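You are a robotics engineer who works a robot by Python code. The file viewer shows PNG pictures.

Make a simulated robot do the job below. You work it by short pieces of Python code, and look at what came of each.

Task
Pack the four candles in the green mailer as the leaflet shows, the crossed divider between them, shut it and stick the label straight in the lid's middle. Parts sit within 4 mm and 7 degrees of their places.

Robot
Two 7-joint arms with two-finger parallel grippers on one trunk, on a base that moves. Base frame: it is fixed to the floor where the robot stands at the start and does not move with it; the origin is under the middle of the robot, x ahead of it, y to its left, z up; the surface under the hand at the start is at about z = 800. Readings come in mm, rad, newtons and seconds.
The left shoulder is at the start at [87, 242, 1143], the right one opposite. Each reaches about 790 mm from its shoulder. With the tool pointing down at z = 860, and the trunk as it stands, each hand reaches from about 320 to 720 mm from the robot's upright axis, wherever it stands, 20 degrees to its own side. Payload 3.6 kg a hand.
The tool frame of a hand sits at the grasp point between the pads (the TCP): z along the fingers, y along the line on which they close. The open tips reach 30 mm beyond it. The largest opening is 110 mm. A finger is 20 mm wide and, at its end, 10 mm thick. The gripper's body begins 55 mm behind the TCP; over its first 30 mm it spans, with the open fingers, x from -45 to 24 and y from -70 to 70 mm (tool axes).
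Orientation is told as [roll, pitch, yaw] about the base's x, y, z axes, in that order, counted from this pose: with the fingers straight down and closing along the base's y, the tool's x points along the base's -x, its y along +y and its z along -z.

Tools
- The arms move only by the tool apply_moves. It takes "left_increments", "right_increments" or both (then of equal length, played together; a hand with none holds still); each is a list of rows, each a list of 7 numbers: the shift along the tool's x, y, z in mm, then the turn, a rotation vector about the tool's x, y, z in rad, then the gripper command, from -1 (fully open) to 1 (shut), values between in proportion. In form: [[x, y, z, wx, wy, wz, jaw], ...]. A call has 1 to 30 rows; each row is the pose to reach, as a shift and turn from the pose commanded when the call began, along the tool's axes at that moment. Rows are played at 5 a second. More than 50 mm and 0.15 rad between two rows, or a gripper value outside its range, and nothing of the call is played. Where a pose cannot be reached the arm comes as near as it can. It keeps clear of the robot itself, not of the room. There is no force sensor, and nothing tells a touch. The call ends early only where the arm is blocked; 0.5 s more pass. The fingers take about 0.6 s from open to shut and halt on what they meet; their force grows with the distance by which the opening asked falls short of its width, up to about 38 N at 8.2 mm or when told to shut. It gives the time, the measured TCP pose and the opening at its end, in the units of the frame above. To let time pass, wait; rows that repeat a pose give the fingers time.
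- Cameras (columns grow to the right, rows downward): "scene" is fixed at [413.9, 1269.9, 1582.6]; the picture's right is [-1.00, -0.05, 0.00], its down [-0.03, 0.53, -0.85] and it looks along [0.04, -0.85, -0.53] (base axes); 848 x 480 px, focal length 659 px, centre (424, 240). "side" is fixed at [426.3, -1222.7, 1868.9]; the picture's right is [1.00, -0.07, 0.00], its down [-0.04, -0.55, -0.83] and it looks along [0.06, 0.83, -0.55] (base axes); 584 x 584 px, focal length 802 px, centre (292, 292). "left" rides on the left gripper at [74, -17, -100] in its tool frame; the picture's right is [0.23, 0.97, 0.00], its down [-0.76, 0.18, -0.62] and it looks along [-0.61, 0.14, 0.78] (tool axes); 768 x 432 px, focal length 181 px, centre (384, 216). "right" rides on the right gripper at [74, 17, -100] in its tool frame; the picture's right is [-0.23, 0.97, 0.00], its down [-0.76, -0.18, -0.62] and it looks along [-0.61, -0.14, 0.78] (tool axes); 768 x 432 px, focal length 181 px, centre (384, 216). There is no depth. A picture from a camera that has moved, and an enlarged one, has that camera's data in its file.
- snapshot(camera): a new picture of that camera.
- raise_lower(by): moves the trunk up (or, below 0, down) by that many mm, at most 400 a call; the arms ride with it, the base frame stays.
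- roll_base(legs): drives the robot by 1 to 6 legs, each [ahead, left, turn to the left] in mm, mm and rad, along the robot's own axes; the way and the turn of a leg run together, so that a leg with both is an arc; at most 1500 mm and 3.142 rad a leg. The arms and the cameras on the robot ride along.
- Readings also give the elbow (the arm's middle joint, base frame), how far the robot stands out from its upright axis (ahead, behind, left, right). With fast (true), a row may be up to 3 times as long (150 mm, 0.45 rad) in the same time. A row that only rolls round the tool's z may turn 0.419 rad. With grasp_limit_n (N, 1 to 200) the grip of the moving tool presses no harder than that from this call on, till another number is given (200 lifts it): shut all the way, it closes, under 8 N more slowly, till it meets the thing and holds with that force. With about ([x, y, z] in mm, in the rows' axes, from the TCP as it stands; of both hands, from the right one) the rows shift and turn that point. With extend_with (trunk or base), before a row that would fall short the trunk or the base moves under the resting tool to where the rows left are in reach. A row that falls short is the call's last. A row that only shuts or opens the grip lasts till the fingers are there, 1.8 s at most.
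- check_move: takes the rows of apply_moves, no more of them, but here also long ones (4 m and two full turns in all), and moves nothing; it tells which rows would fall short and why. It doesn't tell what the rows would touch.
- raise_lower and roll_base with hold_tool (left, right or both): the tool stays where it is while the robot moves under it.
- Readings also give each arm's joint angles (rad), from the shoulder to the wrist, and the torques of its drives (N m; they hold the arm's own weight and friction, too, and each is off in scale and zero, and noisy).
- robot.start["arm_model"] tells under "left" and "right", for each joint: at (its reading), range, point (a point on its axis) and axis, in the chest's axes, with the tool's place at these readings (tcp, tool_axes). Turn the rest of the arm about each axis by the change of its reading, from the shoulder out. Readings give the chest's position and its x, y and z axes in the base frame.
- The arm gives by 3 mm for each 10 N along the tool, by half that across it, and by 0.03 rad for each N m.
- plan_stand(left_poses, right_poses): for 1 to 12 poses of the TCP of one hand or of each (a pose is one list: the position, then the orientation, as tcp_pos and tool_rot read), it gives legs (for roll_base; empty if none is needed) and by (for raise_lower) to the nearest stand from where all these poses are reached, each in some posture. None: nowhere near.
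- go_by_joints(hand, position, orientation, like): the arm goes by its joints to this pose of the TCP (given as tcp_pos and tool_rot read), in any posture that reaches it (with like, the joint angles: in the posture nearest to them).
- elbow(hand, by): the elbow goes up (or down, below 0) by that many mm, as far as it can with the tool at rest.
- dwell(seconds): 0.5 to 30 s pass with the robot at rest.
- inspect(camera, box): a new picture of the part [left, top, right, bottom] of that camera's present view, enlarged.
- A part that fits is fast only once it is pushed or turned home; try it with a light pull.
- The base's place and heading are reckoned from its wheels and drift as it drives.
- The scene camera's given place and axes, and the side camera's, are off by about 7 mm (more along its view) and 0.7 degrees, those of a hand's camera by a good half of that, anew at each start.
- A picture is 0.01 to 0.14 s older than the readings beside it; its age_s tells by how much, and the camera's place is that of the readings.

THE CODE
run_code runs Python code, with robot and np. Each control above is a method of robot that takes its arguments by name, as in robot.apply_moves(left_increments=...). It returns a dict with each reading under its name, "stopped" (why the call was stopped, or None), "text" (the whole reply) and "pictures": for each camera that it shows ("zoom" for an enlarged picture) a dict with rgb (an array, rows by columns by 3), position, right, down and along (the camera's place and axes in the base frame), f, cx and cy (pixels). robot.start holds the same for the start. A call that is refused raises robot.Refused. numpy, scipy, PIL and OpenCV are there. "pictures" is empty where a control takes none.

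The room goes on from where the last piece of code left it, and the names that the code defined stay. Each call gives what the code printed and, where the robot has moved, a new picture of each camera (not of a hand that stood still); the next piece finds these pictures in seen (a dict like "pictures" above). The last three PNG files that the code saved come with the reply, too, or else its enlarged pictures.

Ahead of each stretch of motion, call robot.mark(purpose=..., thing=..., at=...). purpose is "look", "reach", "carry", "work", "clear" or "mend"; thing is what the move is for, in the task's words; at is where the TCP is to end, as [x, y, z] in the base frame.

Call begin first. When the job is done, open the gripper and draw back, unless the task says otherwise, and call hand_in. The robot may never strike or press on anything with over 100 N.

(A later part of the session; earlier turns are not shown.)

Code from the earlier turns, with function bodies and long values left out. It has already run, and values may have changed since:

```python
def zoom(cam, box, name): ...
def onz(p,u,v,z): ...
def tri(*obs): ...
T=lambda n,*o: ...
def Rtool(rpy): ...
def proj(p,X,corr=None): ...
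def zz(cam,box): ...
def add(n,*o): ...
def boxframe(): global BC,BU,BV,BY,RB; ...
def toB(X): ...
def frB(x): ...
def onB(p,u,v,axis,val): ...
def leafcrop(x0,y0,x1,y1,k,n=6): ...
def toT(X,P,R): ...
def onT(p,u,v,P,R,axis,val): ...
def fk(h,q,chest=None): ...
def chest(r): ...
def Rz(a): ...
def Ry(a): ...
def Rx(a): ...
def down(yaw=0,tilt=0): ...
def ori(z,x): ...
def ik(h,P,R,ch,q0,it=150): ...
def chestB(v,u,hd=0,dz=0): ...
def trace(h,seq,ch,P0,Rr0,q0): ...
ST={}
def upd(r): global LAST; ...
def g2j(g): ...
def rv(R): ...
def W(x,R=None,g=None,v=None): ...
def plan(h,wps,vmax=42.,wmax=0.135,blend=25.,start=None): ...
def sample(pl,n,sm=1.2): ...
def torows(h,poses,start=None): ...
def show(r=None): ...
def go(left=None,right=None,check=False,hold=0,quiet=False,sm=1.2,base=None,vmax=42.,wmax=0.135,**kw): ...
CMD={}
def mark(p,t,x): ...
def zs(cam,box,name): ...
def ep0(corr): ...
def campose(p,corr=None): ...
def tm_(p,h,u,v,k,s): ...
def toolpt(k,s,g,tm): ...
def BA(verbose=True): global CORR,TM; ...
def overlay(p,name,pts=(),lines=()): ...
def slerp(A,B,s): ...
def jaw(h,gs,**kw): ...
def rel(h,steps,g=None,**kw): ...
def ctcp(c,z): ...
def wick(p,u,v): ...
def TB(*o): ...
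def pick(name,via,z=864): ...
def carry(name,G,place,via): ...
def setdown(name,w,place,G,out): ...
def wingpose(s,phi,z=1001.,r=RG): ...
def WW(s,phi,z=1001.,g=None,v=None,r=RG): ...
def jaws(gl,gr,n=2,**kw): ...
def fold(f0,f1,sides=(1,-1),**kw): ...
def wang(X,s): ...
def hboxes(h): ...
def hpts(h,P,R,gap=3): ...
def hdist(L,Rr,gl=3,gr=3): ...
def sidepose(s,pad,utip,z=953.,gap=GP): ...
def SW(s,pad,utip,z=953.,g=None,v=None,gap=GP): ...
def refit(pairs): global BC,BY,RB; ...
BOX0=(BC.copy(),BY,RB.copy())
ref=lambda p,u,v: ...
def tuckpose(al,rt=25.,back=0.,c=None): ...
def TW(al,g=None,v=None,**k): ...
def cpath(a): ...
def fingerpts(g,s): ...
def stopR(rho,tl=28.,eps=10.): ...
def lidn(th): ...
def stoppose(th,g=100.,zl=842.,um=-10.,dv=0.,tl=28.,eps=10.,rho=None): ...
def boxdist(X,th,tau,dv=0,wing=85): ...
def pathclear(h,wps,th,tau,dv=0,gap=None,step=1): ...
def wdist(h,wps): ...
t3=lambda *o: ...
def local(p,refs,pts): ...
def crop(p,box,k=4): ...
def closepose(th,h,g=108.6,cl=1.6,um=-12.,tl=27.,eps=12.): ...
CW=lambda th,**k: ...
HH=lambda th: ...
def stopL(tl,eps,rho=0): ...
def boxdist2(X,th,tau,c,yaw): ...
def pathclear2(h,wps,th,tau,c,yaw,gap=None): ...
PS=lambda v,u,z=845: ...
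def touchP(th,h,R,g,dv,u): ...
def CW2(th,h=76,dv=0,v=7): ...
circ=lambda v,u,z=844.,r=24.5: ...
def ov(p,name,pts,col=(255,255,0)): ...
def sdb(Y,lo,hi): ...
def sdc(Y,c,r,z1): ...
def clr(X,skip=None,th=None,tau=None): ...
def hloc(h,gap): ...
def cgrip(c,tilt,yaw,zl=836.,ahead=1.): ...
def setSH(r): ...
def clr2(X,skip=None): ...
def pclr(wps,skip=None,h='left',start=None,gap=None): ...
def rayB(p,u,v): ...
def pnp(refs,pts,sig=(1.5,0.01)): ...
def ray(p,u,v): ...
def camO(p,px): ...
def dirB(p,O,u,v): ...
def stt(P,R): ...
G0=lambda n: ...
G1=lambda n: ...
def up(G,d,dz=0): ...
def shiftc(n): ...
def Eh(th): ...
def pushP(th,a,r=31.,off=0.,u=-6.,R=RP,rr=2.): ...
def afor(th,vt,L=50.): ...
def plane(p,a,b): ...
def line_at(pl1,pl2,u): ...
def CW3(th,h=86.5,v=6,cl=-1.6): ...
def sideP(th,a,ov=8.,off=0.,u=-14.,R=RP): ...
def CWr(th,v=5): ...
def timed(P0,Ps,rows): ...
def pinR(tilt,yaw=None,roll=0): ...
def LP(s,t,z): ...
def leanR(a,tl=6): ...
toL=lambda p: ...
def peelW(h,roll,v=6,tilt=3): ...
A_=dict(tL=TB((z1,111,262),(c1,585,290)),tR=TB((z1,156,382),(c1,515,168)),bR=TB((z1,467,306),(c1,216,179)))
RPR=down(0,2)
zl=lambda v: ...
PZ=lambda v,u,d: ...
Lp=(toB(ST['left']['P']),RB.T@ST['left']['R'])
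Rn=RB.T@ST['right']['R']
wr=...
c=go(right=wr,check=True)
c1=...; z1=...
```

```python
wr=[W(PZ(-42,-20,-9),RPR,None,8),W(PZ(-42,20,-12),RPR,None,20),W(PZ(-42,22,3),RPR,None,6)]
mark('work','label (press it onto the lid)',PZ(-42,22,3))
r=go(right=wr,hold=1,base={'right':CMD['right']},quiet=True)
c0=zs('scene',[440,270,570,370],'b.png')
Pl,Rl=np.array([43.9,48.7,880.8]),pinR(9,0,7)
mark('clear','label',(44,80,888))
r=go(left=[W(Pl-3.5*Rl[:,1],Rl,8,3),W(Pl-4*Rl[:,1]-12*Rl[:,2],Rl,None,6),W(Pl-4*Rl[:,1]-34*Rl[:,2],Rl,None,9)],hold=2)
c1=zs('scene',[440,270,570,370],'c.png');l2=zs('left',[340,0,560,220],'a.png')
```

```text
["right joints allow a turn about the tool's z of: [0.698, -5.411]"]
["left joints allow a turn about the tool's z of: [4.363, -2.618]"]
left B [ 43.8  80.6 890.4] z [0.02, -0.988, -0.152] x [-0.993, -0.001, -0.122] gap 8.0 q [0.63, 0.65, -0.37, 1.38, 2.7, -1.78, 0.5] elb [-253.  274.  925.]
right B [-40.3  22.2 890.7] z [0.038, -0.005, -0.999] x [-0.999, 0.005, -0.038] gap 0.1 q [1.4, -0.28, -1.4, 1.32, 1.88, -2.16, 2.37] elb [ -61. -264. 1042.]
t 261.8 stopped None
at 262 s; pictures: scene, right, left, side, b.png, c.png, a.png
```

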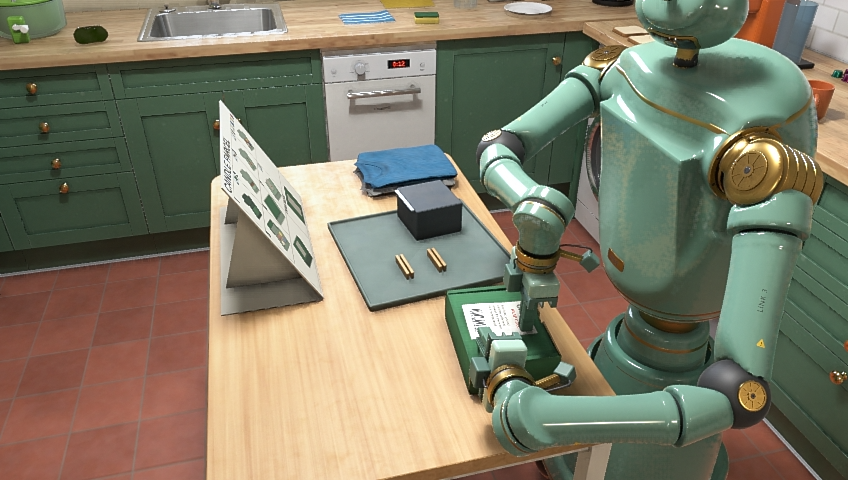

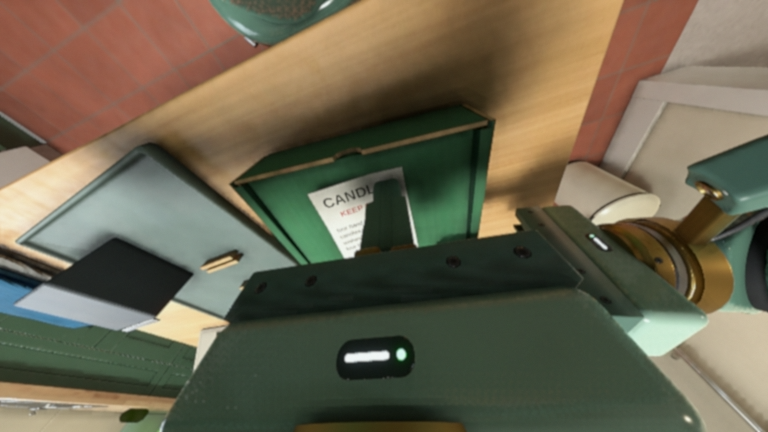

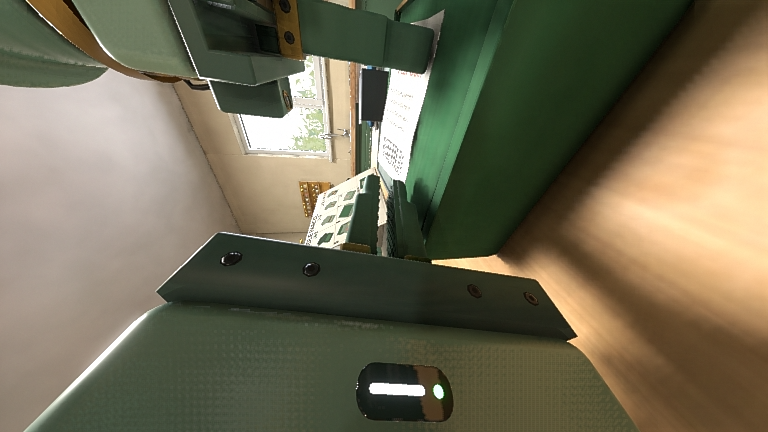

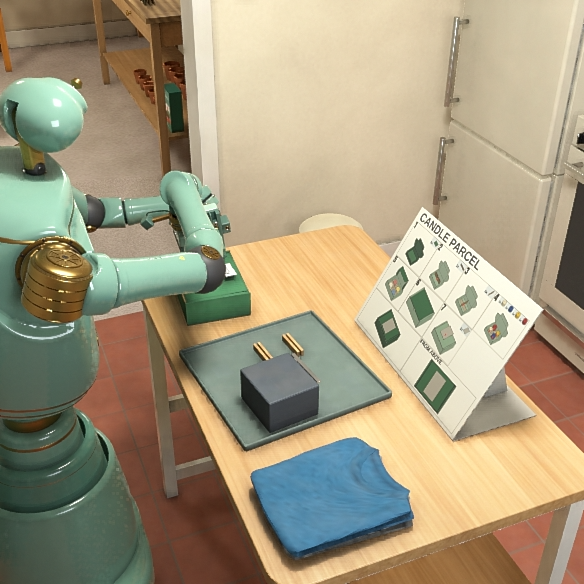

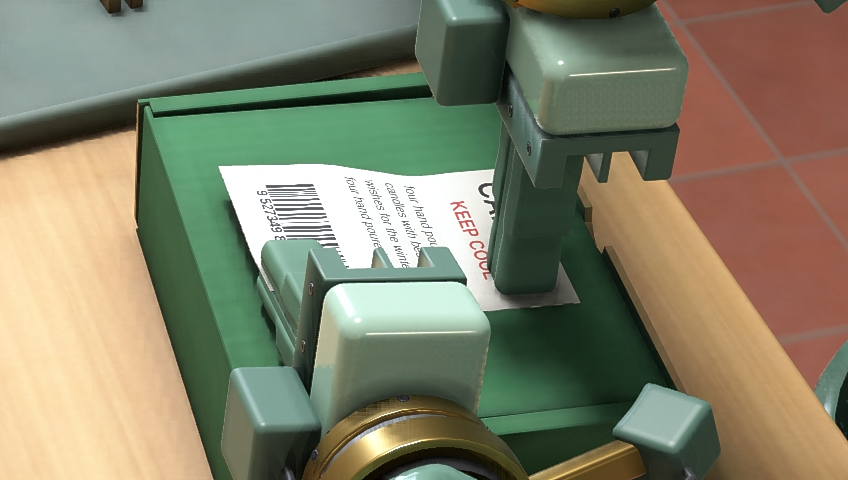

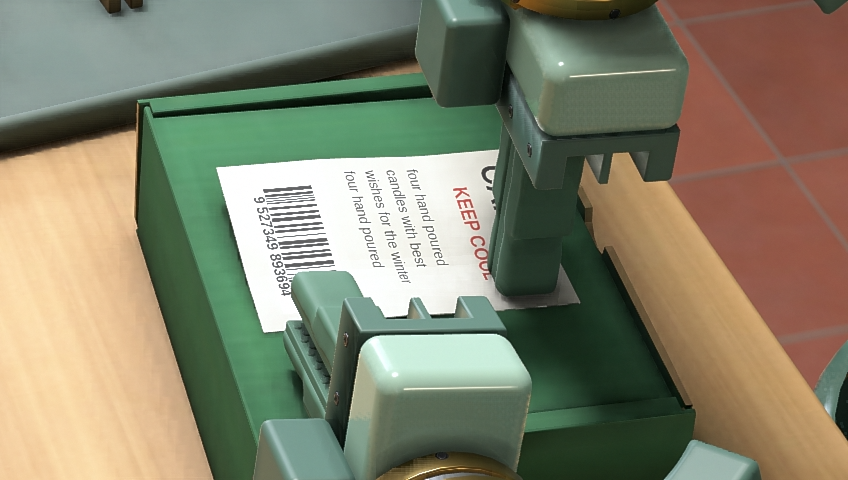

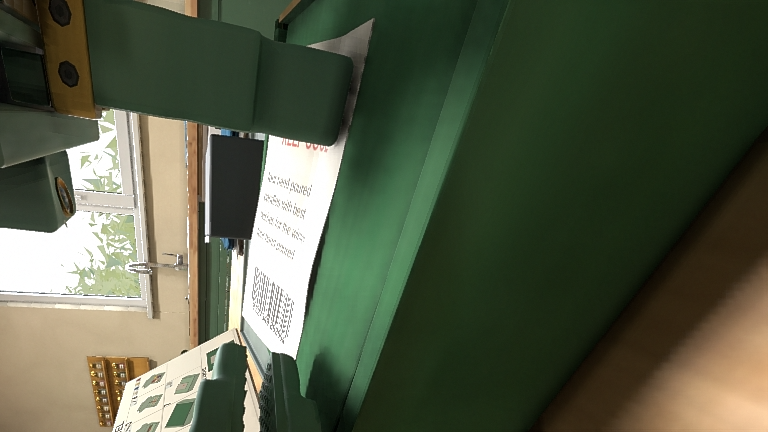

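```python
z1=zs('side',[205,245,255,295],'a.png');r2=zs('right',[270,140,450,260],'b.png');c2=zs('scene',[455,290,545,345],'c.png')
print('bR',TB((c1,216,167),(l2,243,318)),'tL',TB((c1,580,303),(l2,374,19)),'bL',onB(c1,263,333,2,864))
```

```text
bR ([59.1, -34.9, 877.9], [1.1, 1.1]) tL ([-55.9, 36.9, 859.9], [0.3, 0.3]) bL [ 57.9  38.5 864. ]
at 262 s; pictures: a.png, b.png, c.png
```

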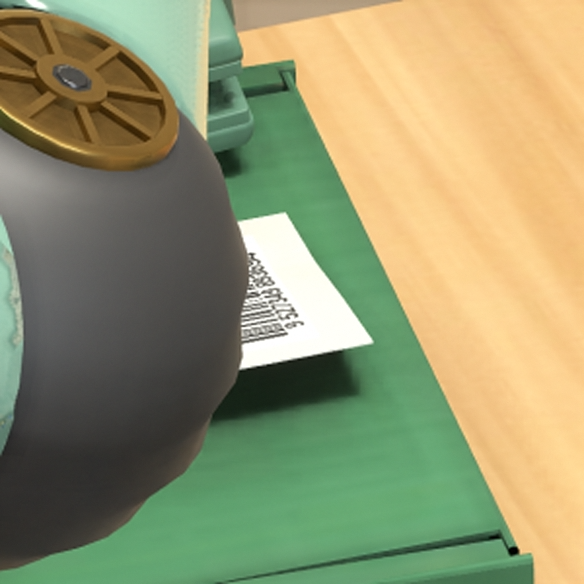

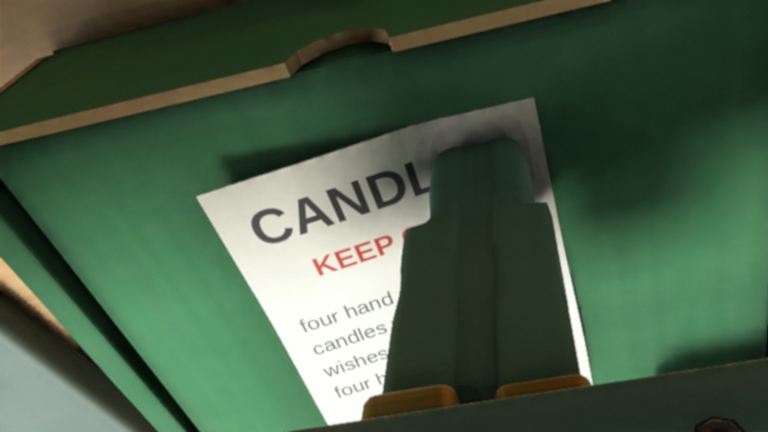

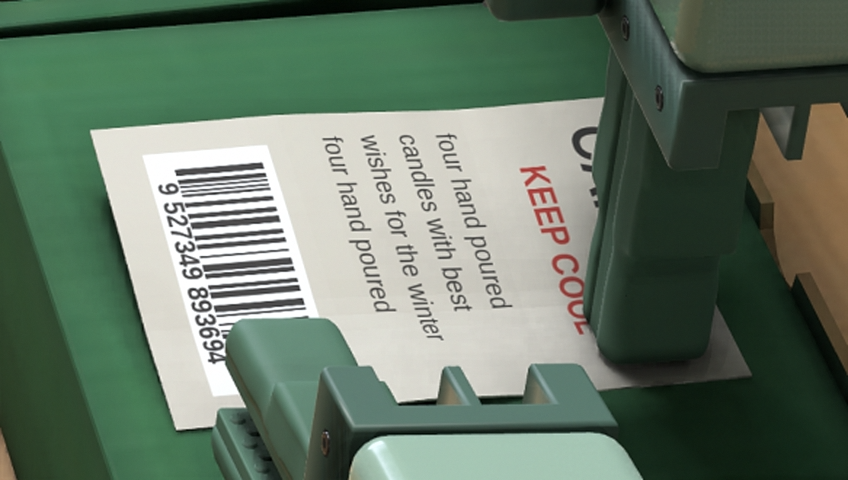

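```python
Rhold=pinR(9,0,0)
mark('work','mailer (hold it while the label is rubbed down)',(15,110,875.5))
r=go(left=[W((18,108,886),Rhold,0,16),W((15,110,875.5),Rhold,None,4)],right=[W(PZ(-42,22,2),RPR,None,.5),W(PZ(-42,22,-6),RPR,None,2.5)],base={'right':CMD['right']},hold=1)
z1=zs('side',[205,245,255,295],'a.png');c1=zs('scene',[455,290,555,350],'c.png');l2=zs('left',[350,0,510,200],'b.png');print(ST['left']['tau'])
```

```text
["left joints allow a turn about the tool's z of: [4.363, -2.443]", "right joints allow a turn about the tool's z of: [0.698, -5.585]"]
left B [ 12.9 112.7 876.1] z [-0.0, -0.988, -0.156] x [-1.0, 0.001, -0.003] gap 0.1 q [0.56, 0.75, -0.38, 1.38, 2.8, -1.83, 0.56] elb [-272.  298.  930.]
right B [-41.4  22.2 895.7] z [0.038, -0.005, -0.999] x [-0.999, 0.007, -0.038] gap 0.1 q [1.4, -0.28, -1.38, 1.33, 1.89, -2.19, 2.39] elb [ -65. -260. 1044.]
t 263.8 stopped None
[8.9 6.2 3.7 3.1 0.2 0.1 0. ]
at 264 s; pictures: scene, right, left, side, a.png, c.png, b.png
```

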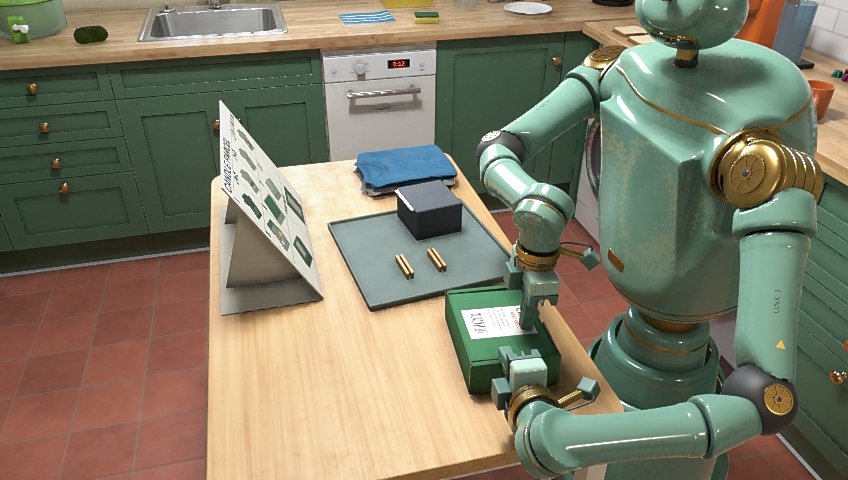

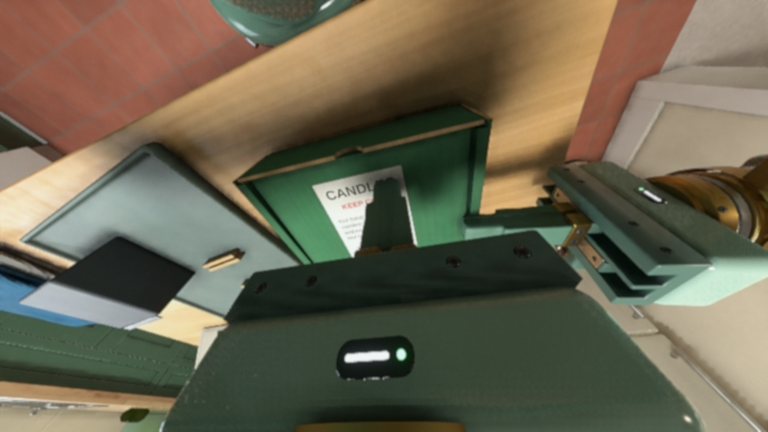

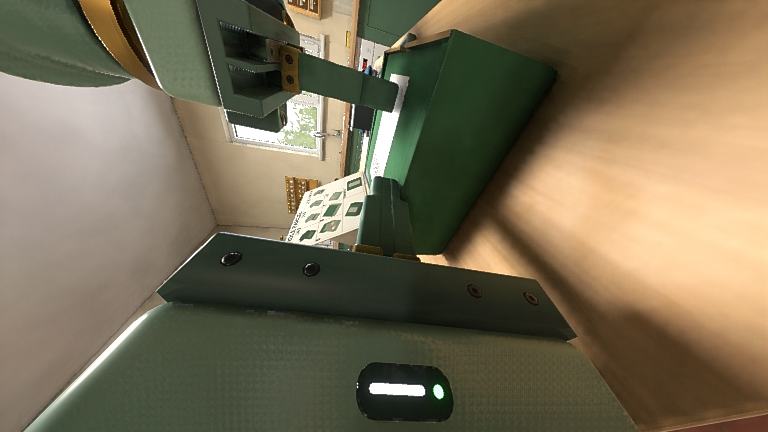

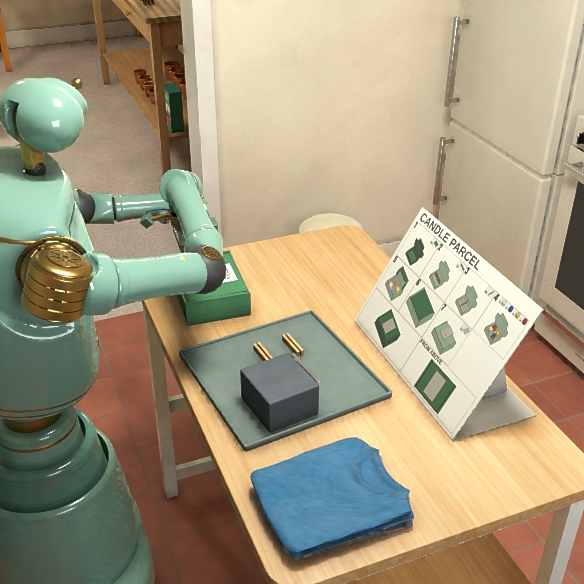

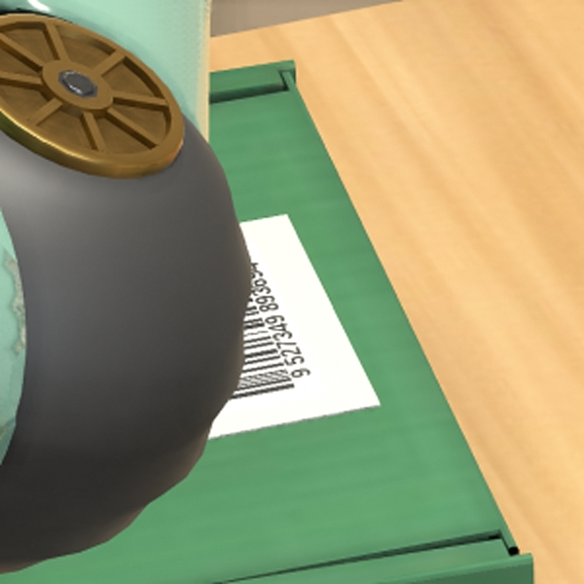

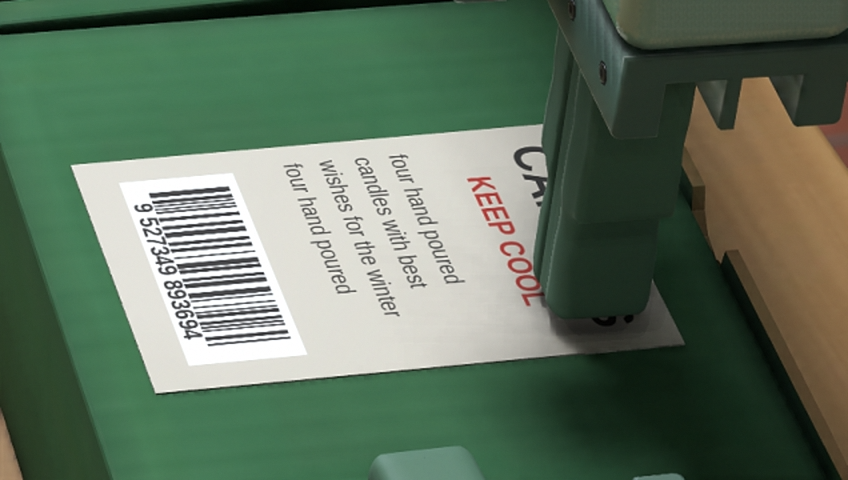

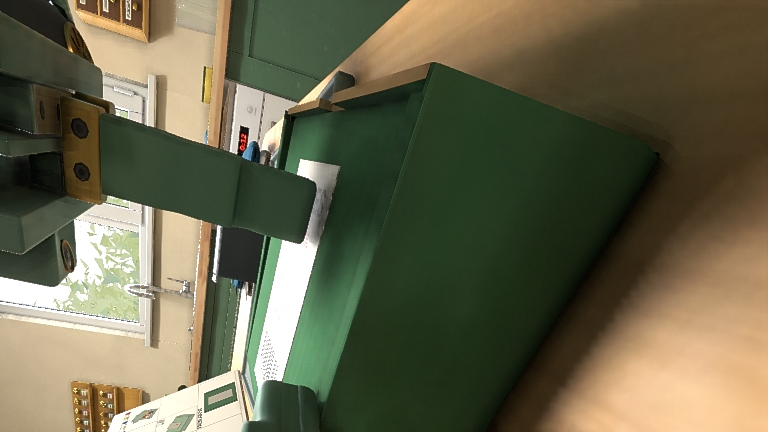

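```python
bR,bL=TB((z1,380,405),(c1,71,165)),TB((z1,288,214),(c1,156,393));tL=onB(c1,685,344,2,859.5);print(bR,bL,tL)
print('centre',(np.array(bR[0])+tL)/2,'yaw',np.degrees(np.arctan2(bL[0][1]-tL[1],bL[0][0]-tL[0])))
```

```text
([58.6, -37.9, 863.8], [0.1, 0.1]) ([57.7, 37.9, 864.0], [0.1, 0.1]) [-56.   36.3 859.5]
centre [  1.3  -0.8 861.6] yaw 0.8170883239242672
at 264 s; pictures: none, as the robot has not moved
```

```python
mark('work','label (press it onto the lid)',PZ(0,-4,3))
r=go(right=[W(PZ(-3,-2,-8),RPR,None,18),W(PZ(0,-4,2.6),RPR,None,5)],base={'right':CMD['right']},hold=2)
z1=zs('side',[205,245,255,295],'a.png');c1=zs('scene',[455,285,555,345],'c.png');l2=zs('left',[350,50,450,200],'b.png');print(ST['right']['tau'])
```

```text
["right joints allow a turn about the tool's z of: [0.873, -5.411]"]
left B [ 12.9 112.7 876.1] z [0.0, -0.988, -0.156] x [-1.0, 0.001, -0.005] gap 0.1 q [0.56, 0.74, -0.38, 1.38, 2.8, -1.83, 0.56] elb [-272.  298.  930.]
right B [ -0.8  -3.1 892. ] z [0.033, -0.0, -0.999] x [-0.999, 0.004, -0.033] gap 0.1 q [1.4, -0.2, -1.34, 1.3, 1.87, -2.17, 2.26] elb [ -51. -284. 1042.]
t 265.4 stopped None
[11.4 -2.4  4.5  2.9 -0.1 -0.2  0.1]
at 265 s; pictures: scene, right, side, a.png, c.png, b.png
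```

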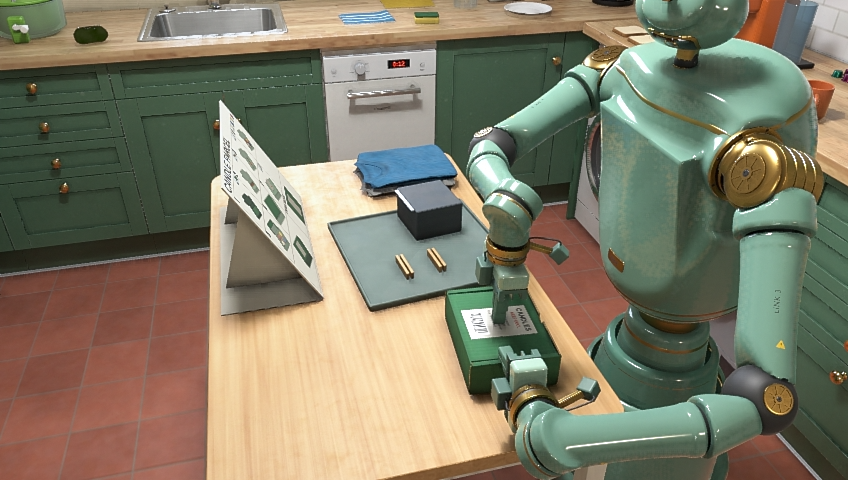

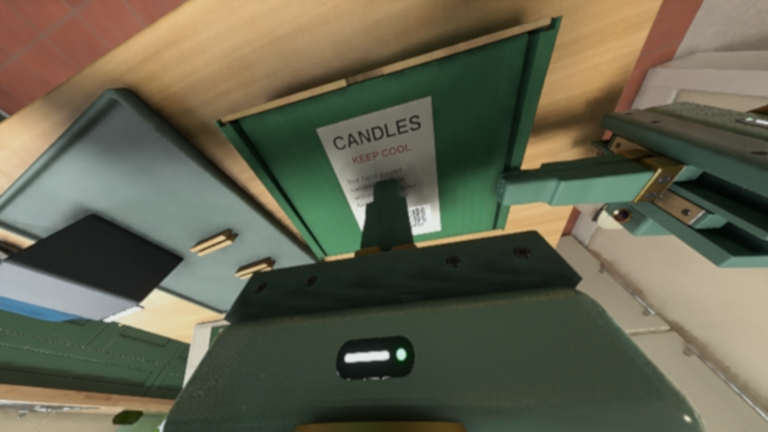

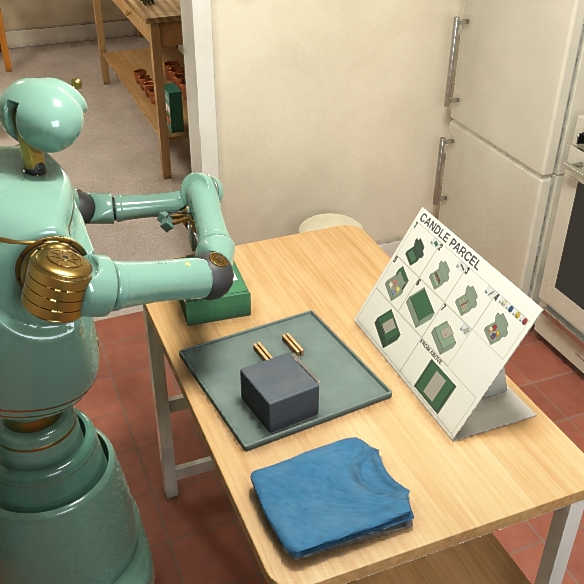

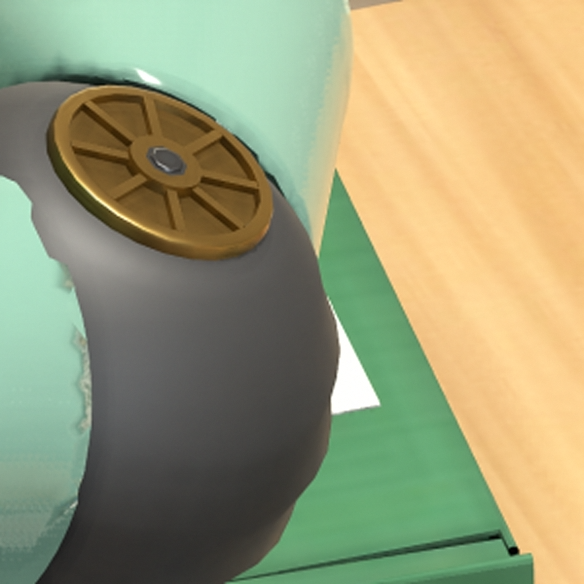

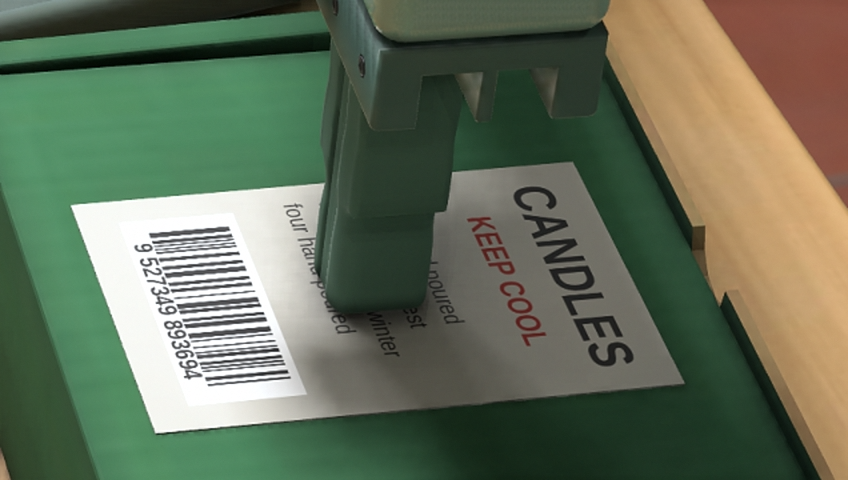

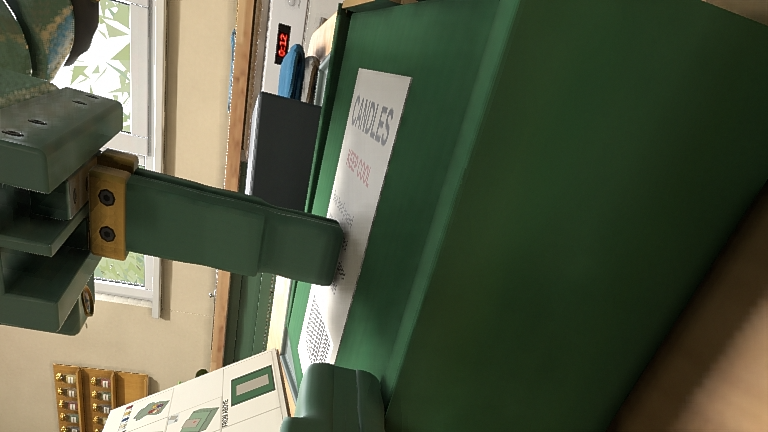

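```python
mark('work','label (rub it down)',PZ(46,27,1.2))
r=go(right=[W(PZ(4,-1,1.3),RPR,None,6),W(PZ(46,-1,1.3),RPR,None,11),W(PZ(46,26,1.3),RPR,None,11)],left=[W((15,110,874.7),Rhold,None,1)],base={'right':CMD['right'],'left':CMD['left']})
c1=zs('scene',[440,275,570,365],'c.png');l2=zs('left',[350,50,450,200],'b.png');print(ST['right']['tau'],ST['left']['tau'])
```

```text
["left joints allow a turn about the tool's z of: [4.363, -2.443]", "right joints allow a turn about the tool's z of: [1.047, -4.887]"]
left B [ 14.1 111.8 875.1] z [0.002, -0.988, -0.157] x [-1.0, -0.001, -0.005] gap 0.1 q [0.56, 0.75, -0.38, 1.38, 2.8, -1.83, 0.56] elb [-273.  292.  932.]
right B [ 47.4  23.7 891.8] z [0.039, -0.011, -0.999] x [-0.999, 0.008, -0.039] gap 0.1 q [1.44, -0.36, -1.27, 0.9, 1.75, -2.09, 1.98] elb [ -69. -243. 1062.]
t 267.6 stopped None
[12.1 -7.1  5.3  4.4  0.3  1.2  0.1] [8.7 5.3 3.1 3.9 0.2 0.3 0.1]
at 268 s; pictures: scene, right, side, c.png, b.png
```

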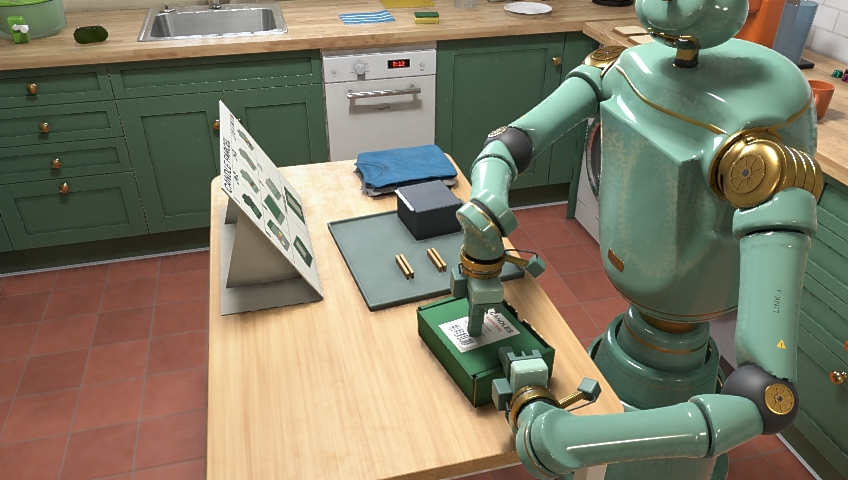

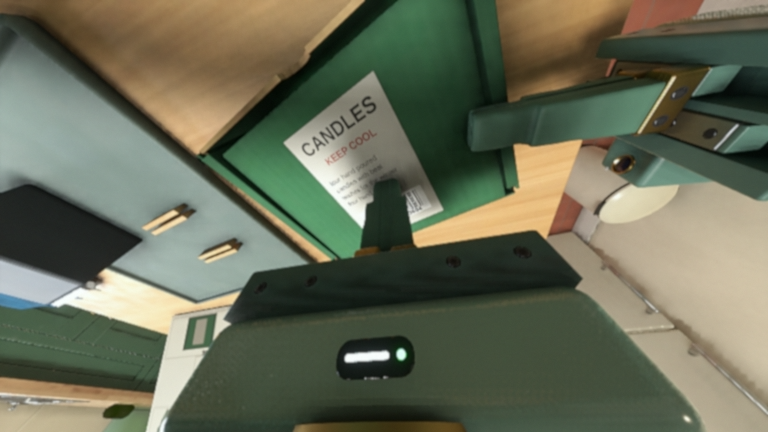

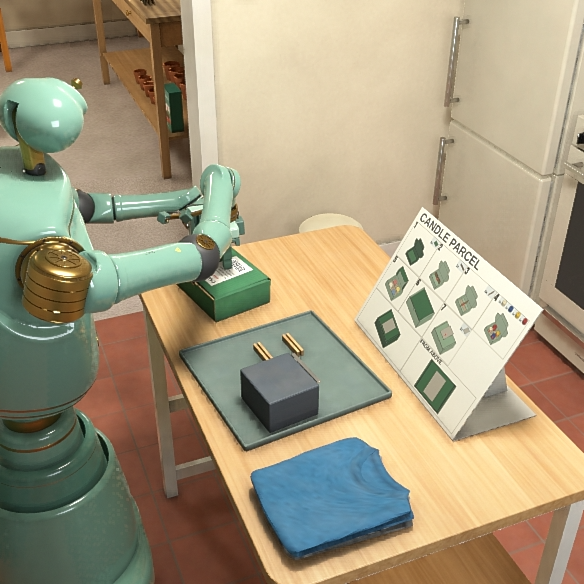

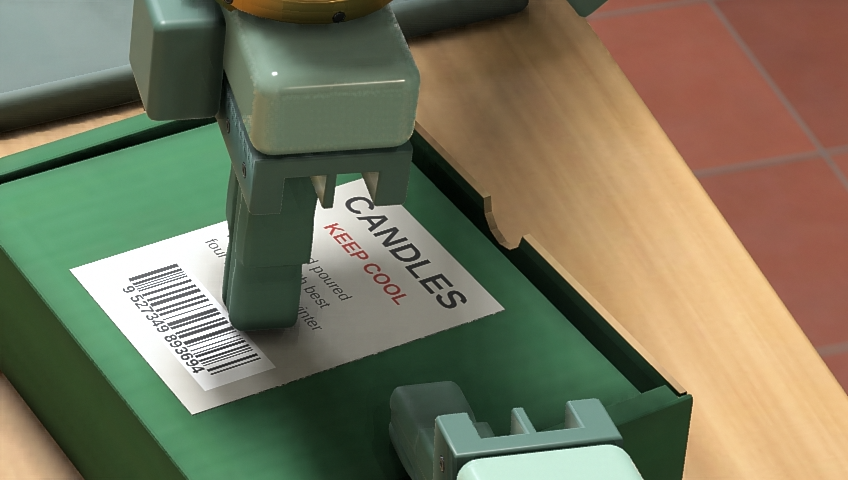

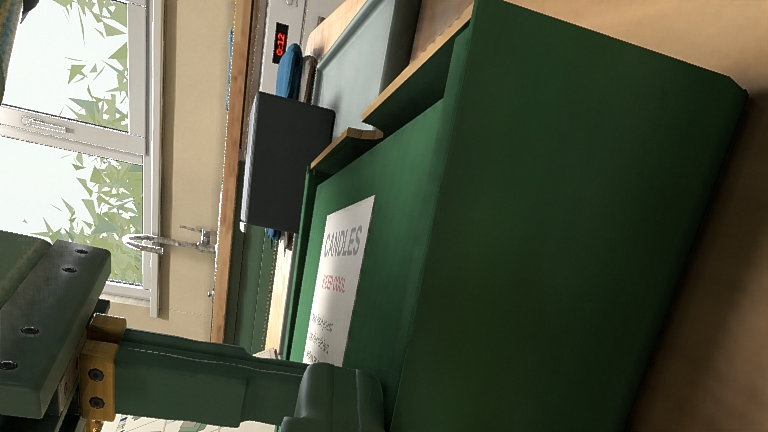

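```python
z1=zs('side',[170,235,280,345],'a.png');c2=zs('scene',[405,285,575,415],'b.png');r2=zs('right',[180,0,540,270],'c.png')
print(BOX0,BC,BY)
```

```text
(array([336.7, 369.7, 863.2]), np.float64(0.31719471250516573), array([[ 1. , -0.3,  0. ],
       [ 0.3,  1. ,  0. ],
       [ 0. ,  0. ,  1. ]])) [345.2 377.4 863.2] 0.23062368048399143
at 268 s; pictures: a.png, b.png, c.png
```

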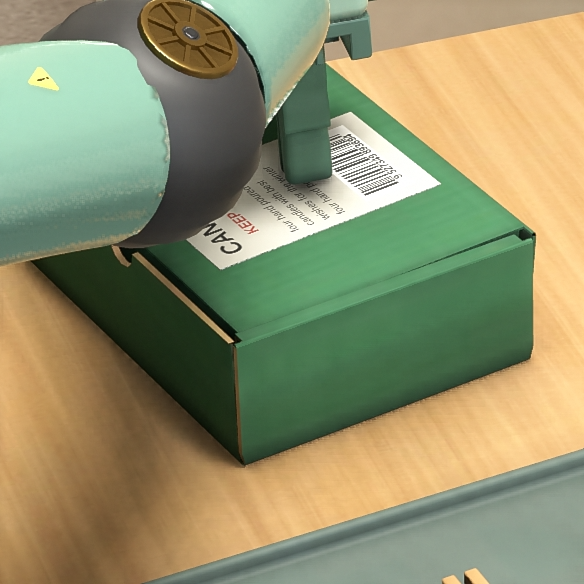

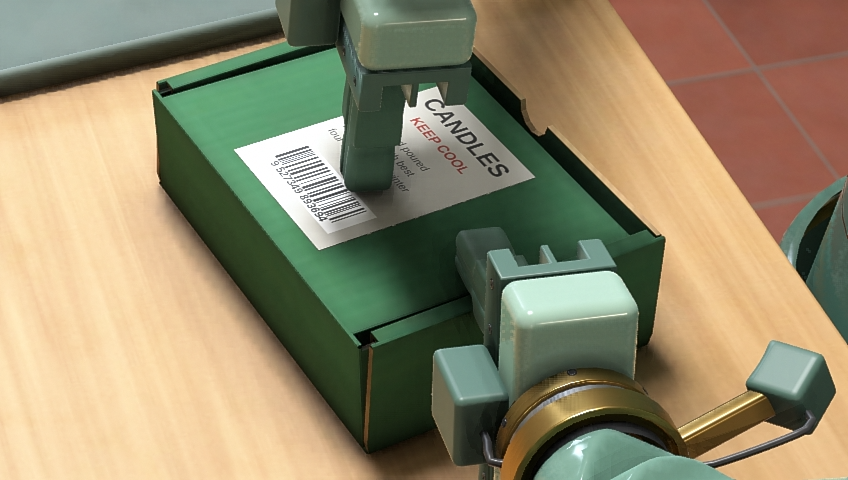

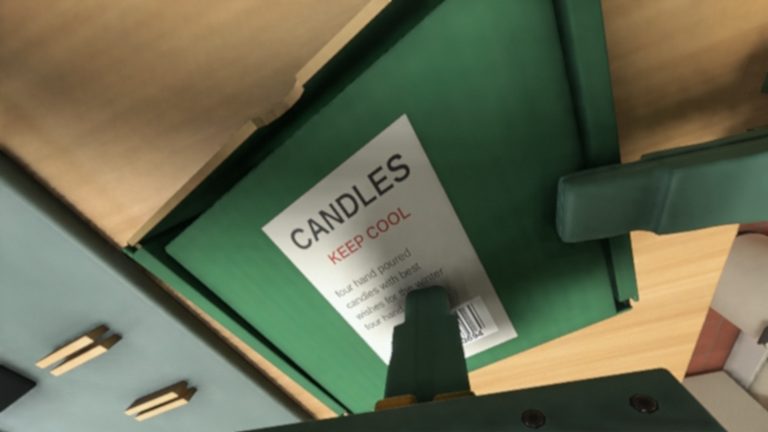

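```python
BRm=TB((z1,535,234),(c2,153,91));FRm=TB((z1,234,346),(r2,124,248));BLm=TB((c2,369,348),(r2,637,300));FLm=ref(c2,665,238);print(BRm,FRm,BLm,FLm)
print('bottoms',onB(z1,243,464,2,801.5),onB(z1,532,358,2,801.5),onB(c2,368,453,2,801.5),onB(c2,651,342,2,801.5),onB(c2,159,181,2,801.5))
lab=dict(bR=TB((z1,441,184),(c2,234,150)),bL=TB((z1,351,112),(c2,320,250)),tL=TB((c2,535,177),(r2,406,114)),tR=TB((z1,221,270),(r2,262,229)));print(lab)
print('lid FR',TB((z1,238,325),(r2,167,247)))
```

```text
([133.6, -55.1, 862.3], [0.0, 0.0]) ([-11.7, -103.8, 862.6], [0.1, 0.1]) ([72.1, 128.2, 862.7], [1.2, 1.2]) [-69.7  83.9 863.2]
bottoms [ -10.6 -103.8  801.5] [129.9 -61.3 801.5] [ 70.7 127.6 801.5] [-70.1  84.2 801.5] [130.  -61.1 801.5]
{'bR': ([104.3, -5.1, 863.5], [0.0, 0.0]), 'bL': ([80.5, 66.8, 863.7], [0.2, 0.2]), 'tL': ([-27.3, 33.3, 861.0], [0.8, 0.8]), 'tR': ([-3.8, -39.8, 859.2], [0.4, 0.4])}
lid FR ([-6.7, -86.2, 860.8], [0.6, 0.6])
at 268 s; pictures: none, as the robot has not moved
```

```python
zc=zl(12.5)+30-1.4
mark('mend','mailer (draw it and its lid back square)',(10,5,zc))
r=go(right=[W((45,25,zc),RPR,None,2),W((32,9,zc),RPR,None,10),W((10.5,4,zc),RPR,None,10)],left=[W((8.5,105,874.7),Rhold,None,1.5)],base={'right':CMD['right'],'left':CMD['left']})
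z1=zs('side',[165,235,275,345],'a.png');c2=zs('scene',[425,275,585,405],'b.png');r2=zs('right',[180,0,600,270],'c.png')
```

```text
["left joints allow a turn about the tool's z of: [4.363, -2.443]", "right joints allow a turn about the tool's z of: [0.873, -5.236]"]
left B [  6.3 106.  876. ] z [-0.002, -0.988, -0.151] x [-1.0, 0.003, -0.004] gap 0.1 q [0.53, 0.75, -0.37, 1.42, 2.79, -1.8, 0.55] elb [-279.  297.  931.]
right B [ 14.7   3.3 892.2] z [0.045, -0.001, -0.999] x [-0.999, 0.011, -0.045] gap 0.1 q [1.39, -0.24, -1.31, 1.21, 1.82, -2.17, 2.2] elb [ -53. -278. 1041.]
t 269.3 stopped None
at 269 s; pictures: scene, right, left, side, a.png, b.png, c.png
```

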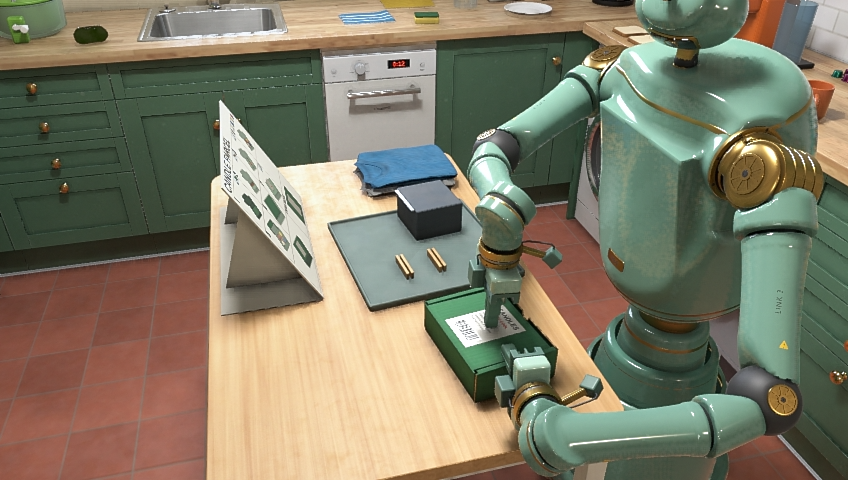

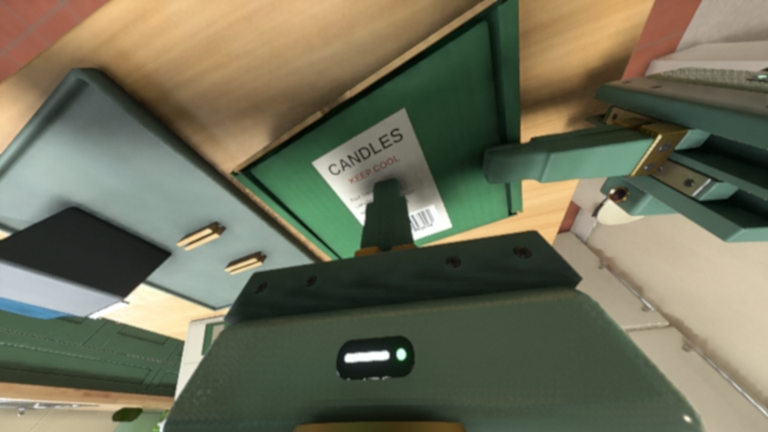

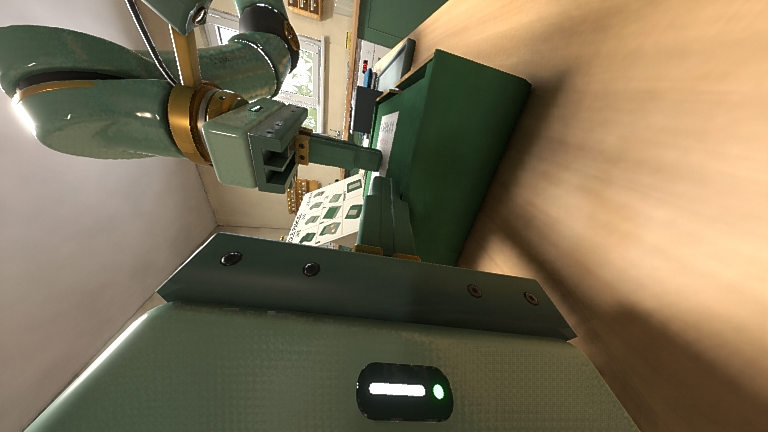

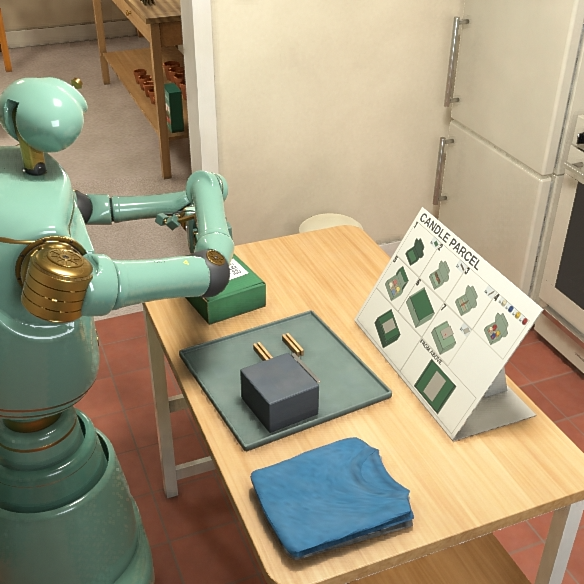

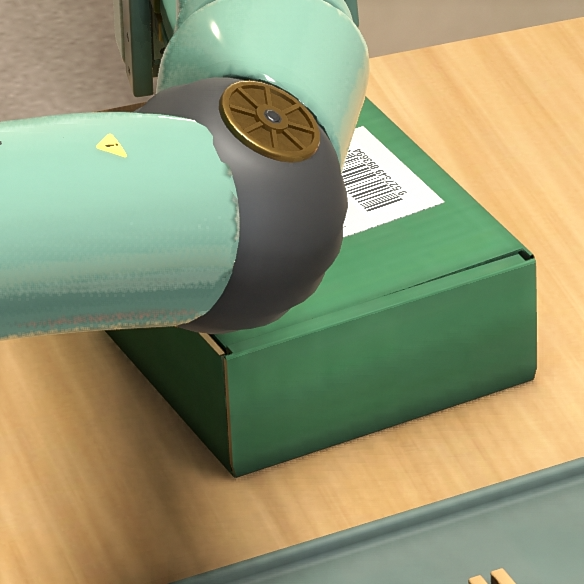

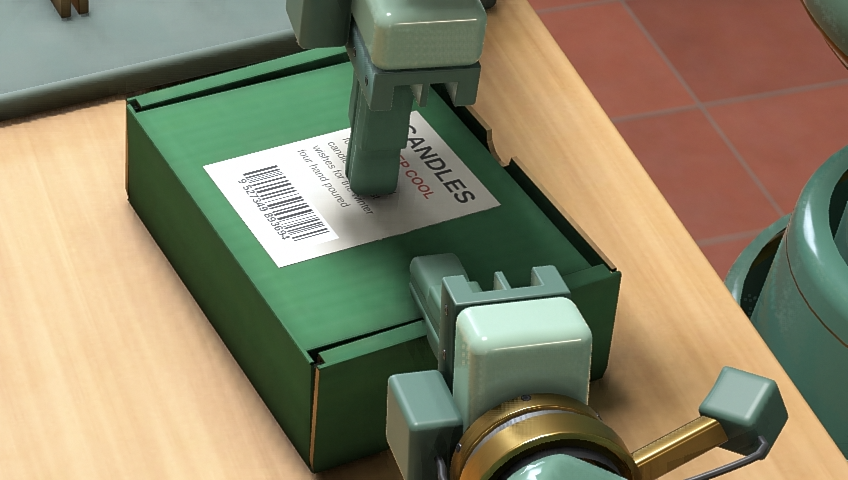

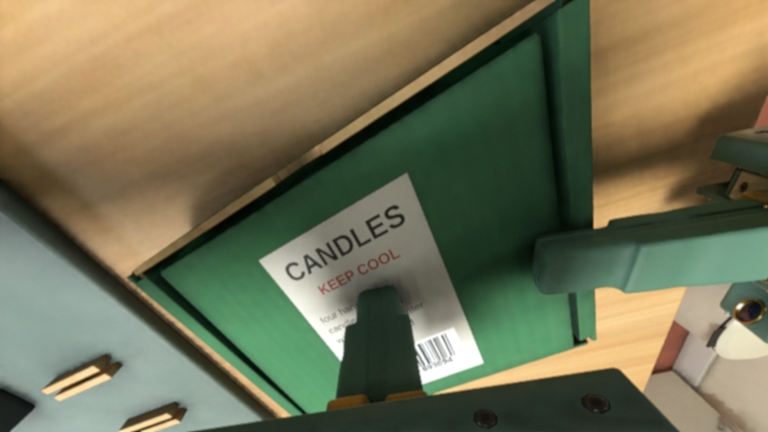

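```python
bot=[((-74,-99),onB(z1,235,477,2,801.5)),((74,-99),onB(z1,537,378,2,801.5)),((74,99),onB(c2,312,473,2,801.5)),((-74,99),onB(c2,607,377,2,801.5)),((74,-99),onB(c2,127,199,2,801.5))]
top=[((-74,-99),ref(z1,224,358)),((-74,99),ref(c2,622,273)),((74,99),ref(c2,315,367)),((74,-99),TB((z1,536,258),(c2,127,99))[0])]
refit(bot+top);setSH(r)
lab=dict(bR=TB((z1,445,202),(c2,203,166)),bL=TB((z1,361,126),(c2,280,267)),tL=onB(c2,500,204,2,859.5),tR=onB(c2,416,111,2,859.5));print(lab)
print('lid back R',TB((z1,522,250),(c2,137,111)),'lid back L',onB(c2,311,352,2,863.2));show()
z2=zs('scene',[465,360,505,390],'a.png');z3=zs('side',[250,272,275,297],'b.png')
```

```text
shift [20.7  4.9] turn 13.83 res [[0.6, 0.0], [0.2, -0.1], [-0.2, -0.6], [-0.8, 0.5], [0.1, 0.4], [-0.9, -0.2], [-0.7, 0.3], [1.1, -1.1], [0.6, 0.8]]
[-359.8  168.2 1143.5] [-435.  -308.9 1143.5]
{'bR': ([62.5, -38.4, 863.9], [0.1, 0.1]), 'bL': ([60.7, 37.7, 864.1], [0.3, 0.3]), 'tL': array([-52.2,  34.8, 859.5]), 'tR': array([-50.7, -40.1, 859.5])}
lid back R ([73.4, -88.8, 863.1], [0.0, 0.0]) lid back L [ 72.3  89.1 863.2]
left B [ 10.2 101.6 876. ] z [-0.238, -0.959, -0.151] x [-0.97, 0.242, -0.004] gap 0.1 q [0.53, 0.75, -0.37, 1.42, 2.79, -1.8, 0.55] elb [-221.  355.  931.]
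right B [ -6.2  -0.1 892.2] z [0.043, -0.012, -0.999] x [-0.967, 0.249, -0.045] gap 0.1 q [1.39, -0.24, -1.31, 1.21, 1.82, -2.17, 2.2] elb [-139. -257. 1041.]
t 269.3 stopped None
at 269 s; pictures: a.png, b.png
```

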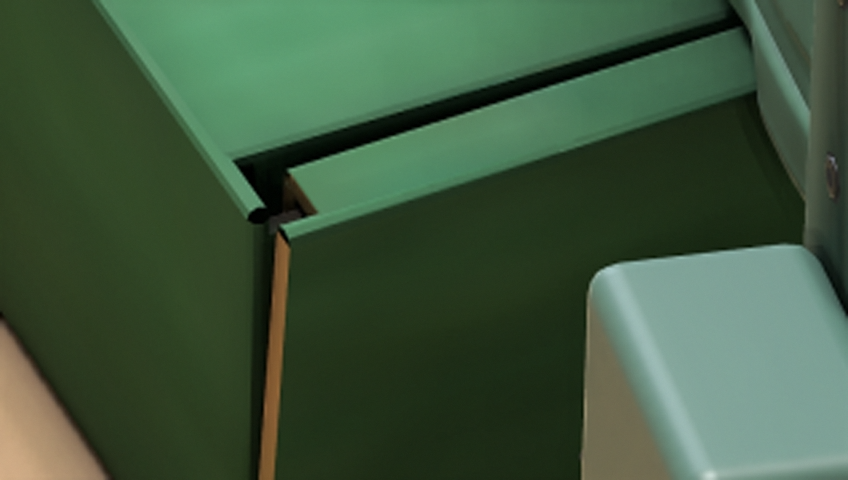

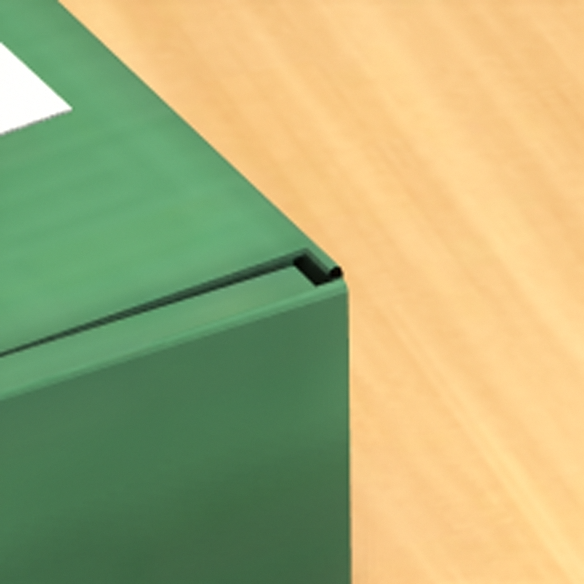

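```python
RLb=pinR(16,-14,0);RRf=down(0,8)
F=hloc('left',.3)@RLb.T;tipm=(hloc('left',.3)[:,2]>20);kL=F[tipm][np.argmin(F[tipm][:,0])];print(kL)
Fr=hloc('right',.3)@RRf.T;tr=(hloc('right',.3)[:,2]>20);kR=Fr[tr][np.argmax(Fr[tr][:,0])];print(kR)
PLb=lambda v:np.array([v-kL[0],50-kL[1],862.]);PRf=lambda v:np.array([v-kR[0],50,878.])
Pl,Pr=toB(ST['left']['P']),toB(ST['right']['P'])
wl=[W(Pl+[0,0,12],None,None,10),W(PLb(87)+[0,4,28],RLb,None,26),W(PLb(84),RLb,None,14),W(PLb(79),RLb,None,4)]
wr=[W(Pr+[0,0,14],None,None,10),W(PRf(-83)+[0,0,28],RRf,None,26),W(PRf(-80),RRf,None,14),W(PRf(-74),RRf,None,4)]
pathclear('left',wl,92,90,gap=.3);pathclear('right',wr,92,90,gap=.3);wdist('left',wl);wdist('right',wr)
pl={h:plan(h,w) for h,w in(('left',wl),('right',wr))};n=int(np.ceil(max(p[0][-1] for p in pl.values())+1.2))
print([float(hdist((toB(a[0]),RB.T@a[1]),(toB(b[0]),RB.T@b[1]),.3,.3)) for a,b in zip(sample(pl['left'],n),sample(pl['right'],n))])
c=go(left=wl+[W(PLb(70),RLb,None,2.5)],right=wr,check=True)
```

```text
[-17.4 -28.3   1.5]
[ 14.1   0.1 -28.3]
left {'body': [1.3, 8.3, 9.8, 9.6, 9.3, 12.9, 12.8, 10.2, 6.6, 5.0], 'lid': [4.0, 10.7, 10.7, 9.5, 8.9, 14.1, 14.2, 11.6, 8.1, 6.5], 'wings': [6.7, 11.7, 12.1, 14.4, 33.2, 49.3, 49.7, 47.9, 44.7, 43.1], 'tuck': [62.2, 68.7, 89.4, 112.9, 136.4, 153.8, 154.4, 149.9, 147.0, 146.0], 'minz': [827.1, 834.6, 838.0, 840.7, 843.4, 842.5, 831.4, 820.4, 817.8, 817.8]}
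right {'body': [2.7, 10.5, 12.6, 12.4, 12.2, 14.3, 11.8, 7.0, 4.9, 1.6, 0.0], 'lid': [5.1, 13.0, 15.7, 16.2, 16.7, 19.0, 17.2, 10.1, 9.0, 5.6, 4.1], 'wings': [72.6, 73.4, 65.9, 55.6, 46.2, 38.5, 34.9, 31.1, 30.0, 28.2, 27.5], 'tuck': [51.5, 51.5, 38.7, 23.3, 18.2, 20.5, 18.4, 10.3, 8.2, 4.9, 3.3], 'minz': [865.7, 873.5, 875.6, 875.4, 875.2, 874.9, 868.8, 856.4, 847.7, 846.9, 846.9]}
[490, 491, 504, 521, 538, 553, 557, 560, 558, 557]
[526, 524, 514, 502, 491, 482, 479, 481, 483, 486, 487]
[56.3, 56.1, 53.4, 73.5, 109.3, 122.2, 132.5, 129.7, 125.9, 120.8, 118.4]
13 rows: every row is in reach
at 269 s; pictures: scene, side
```

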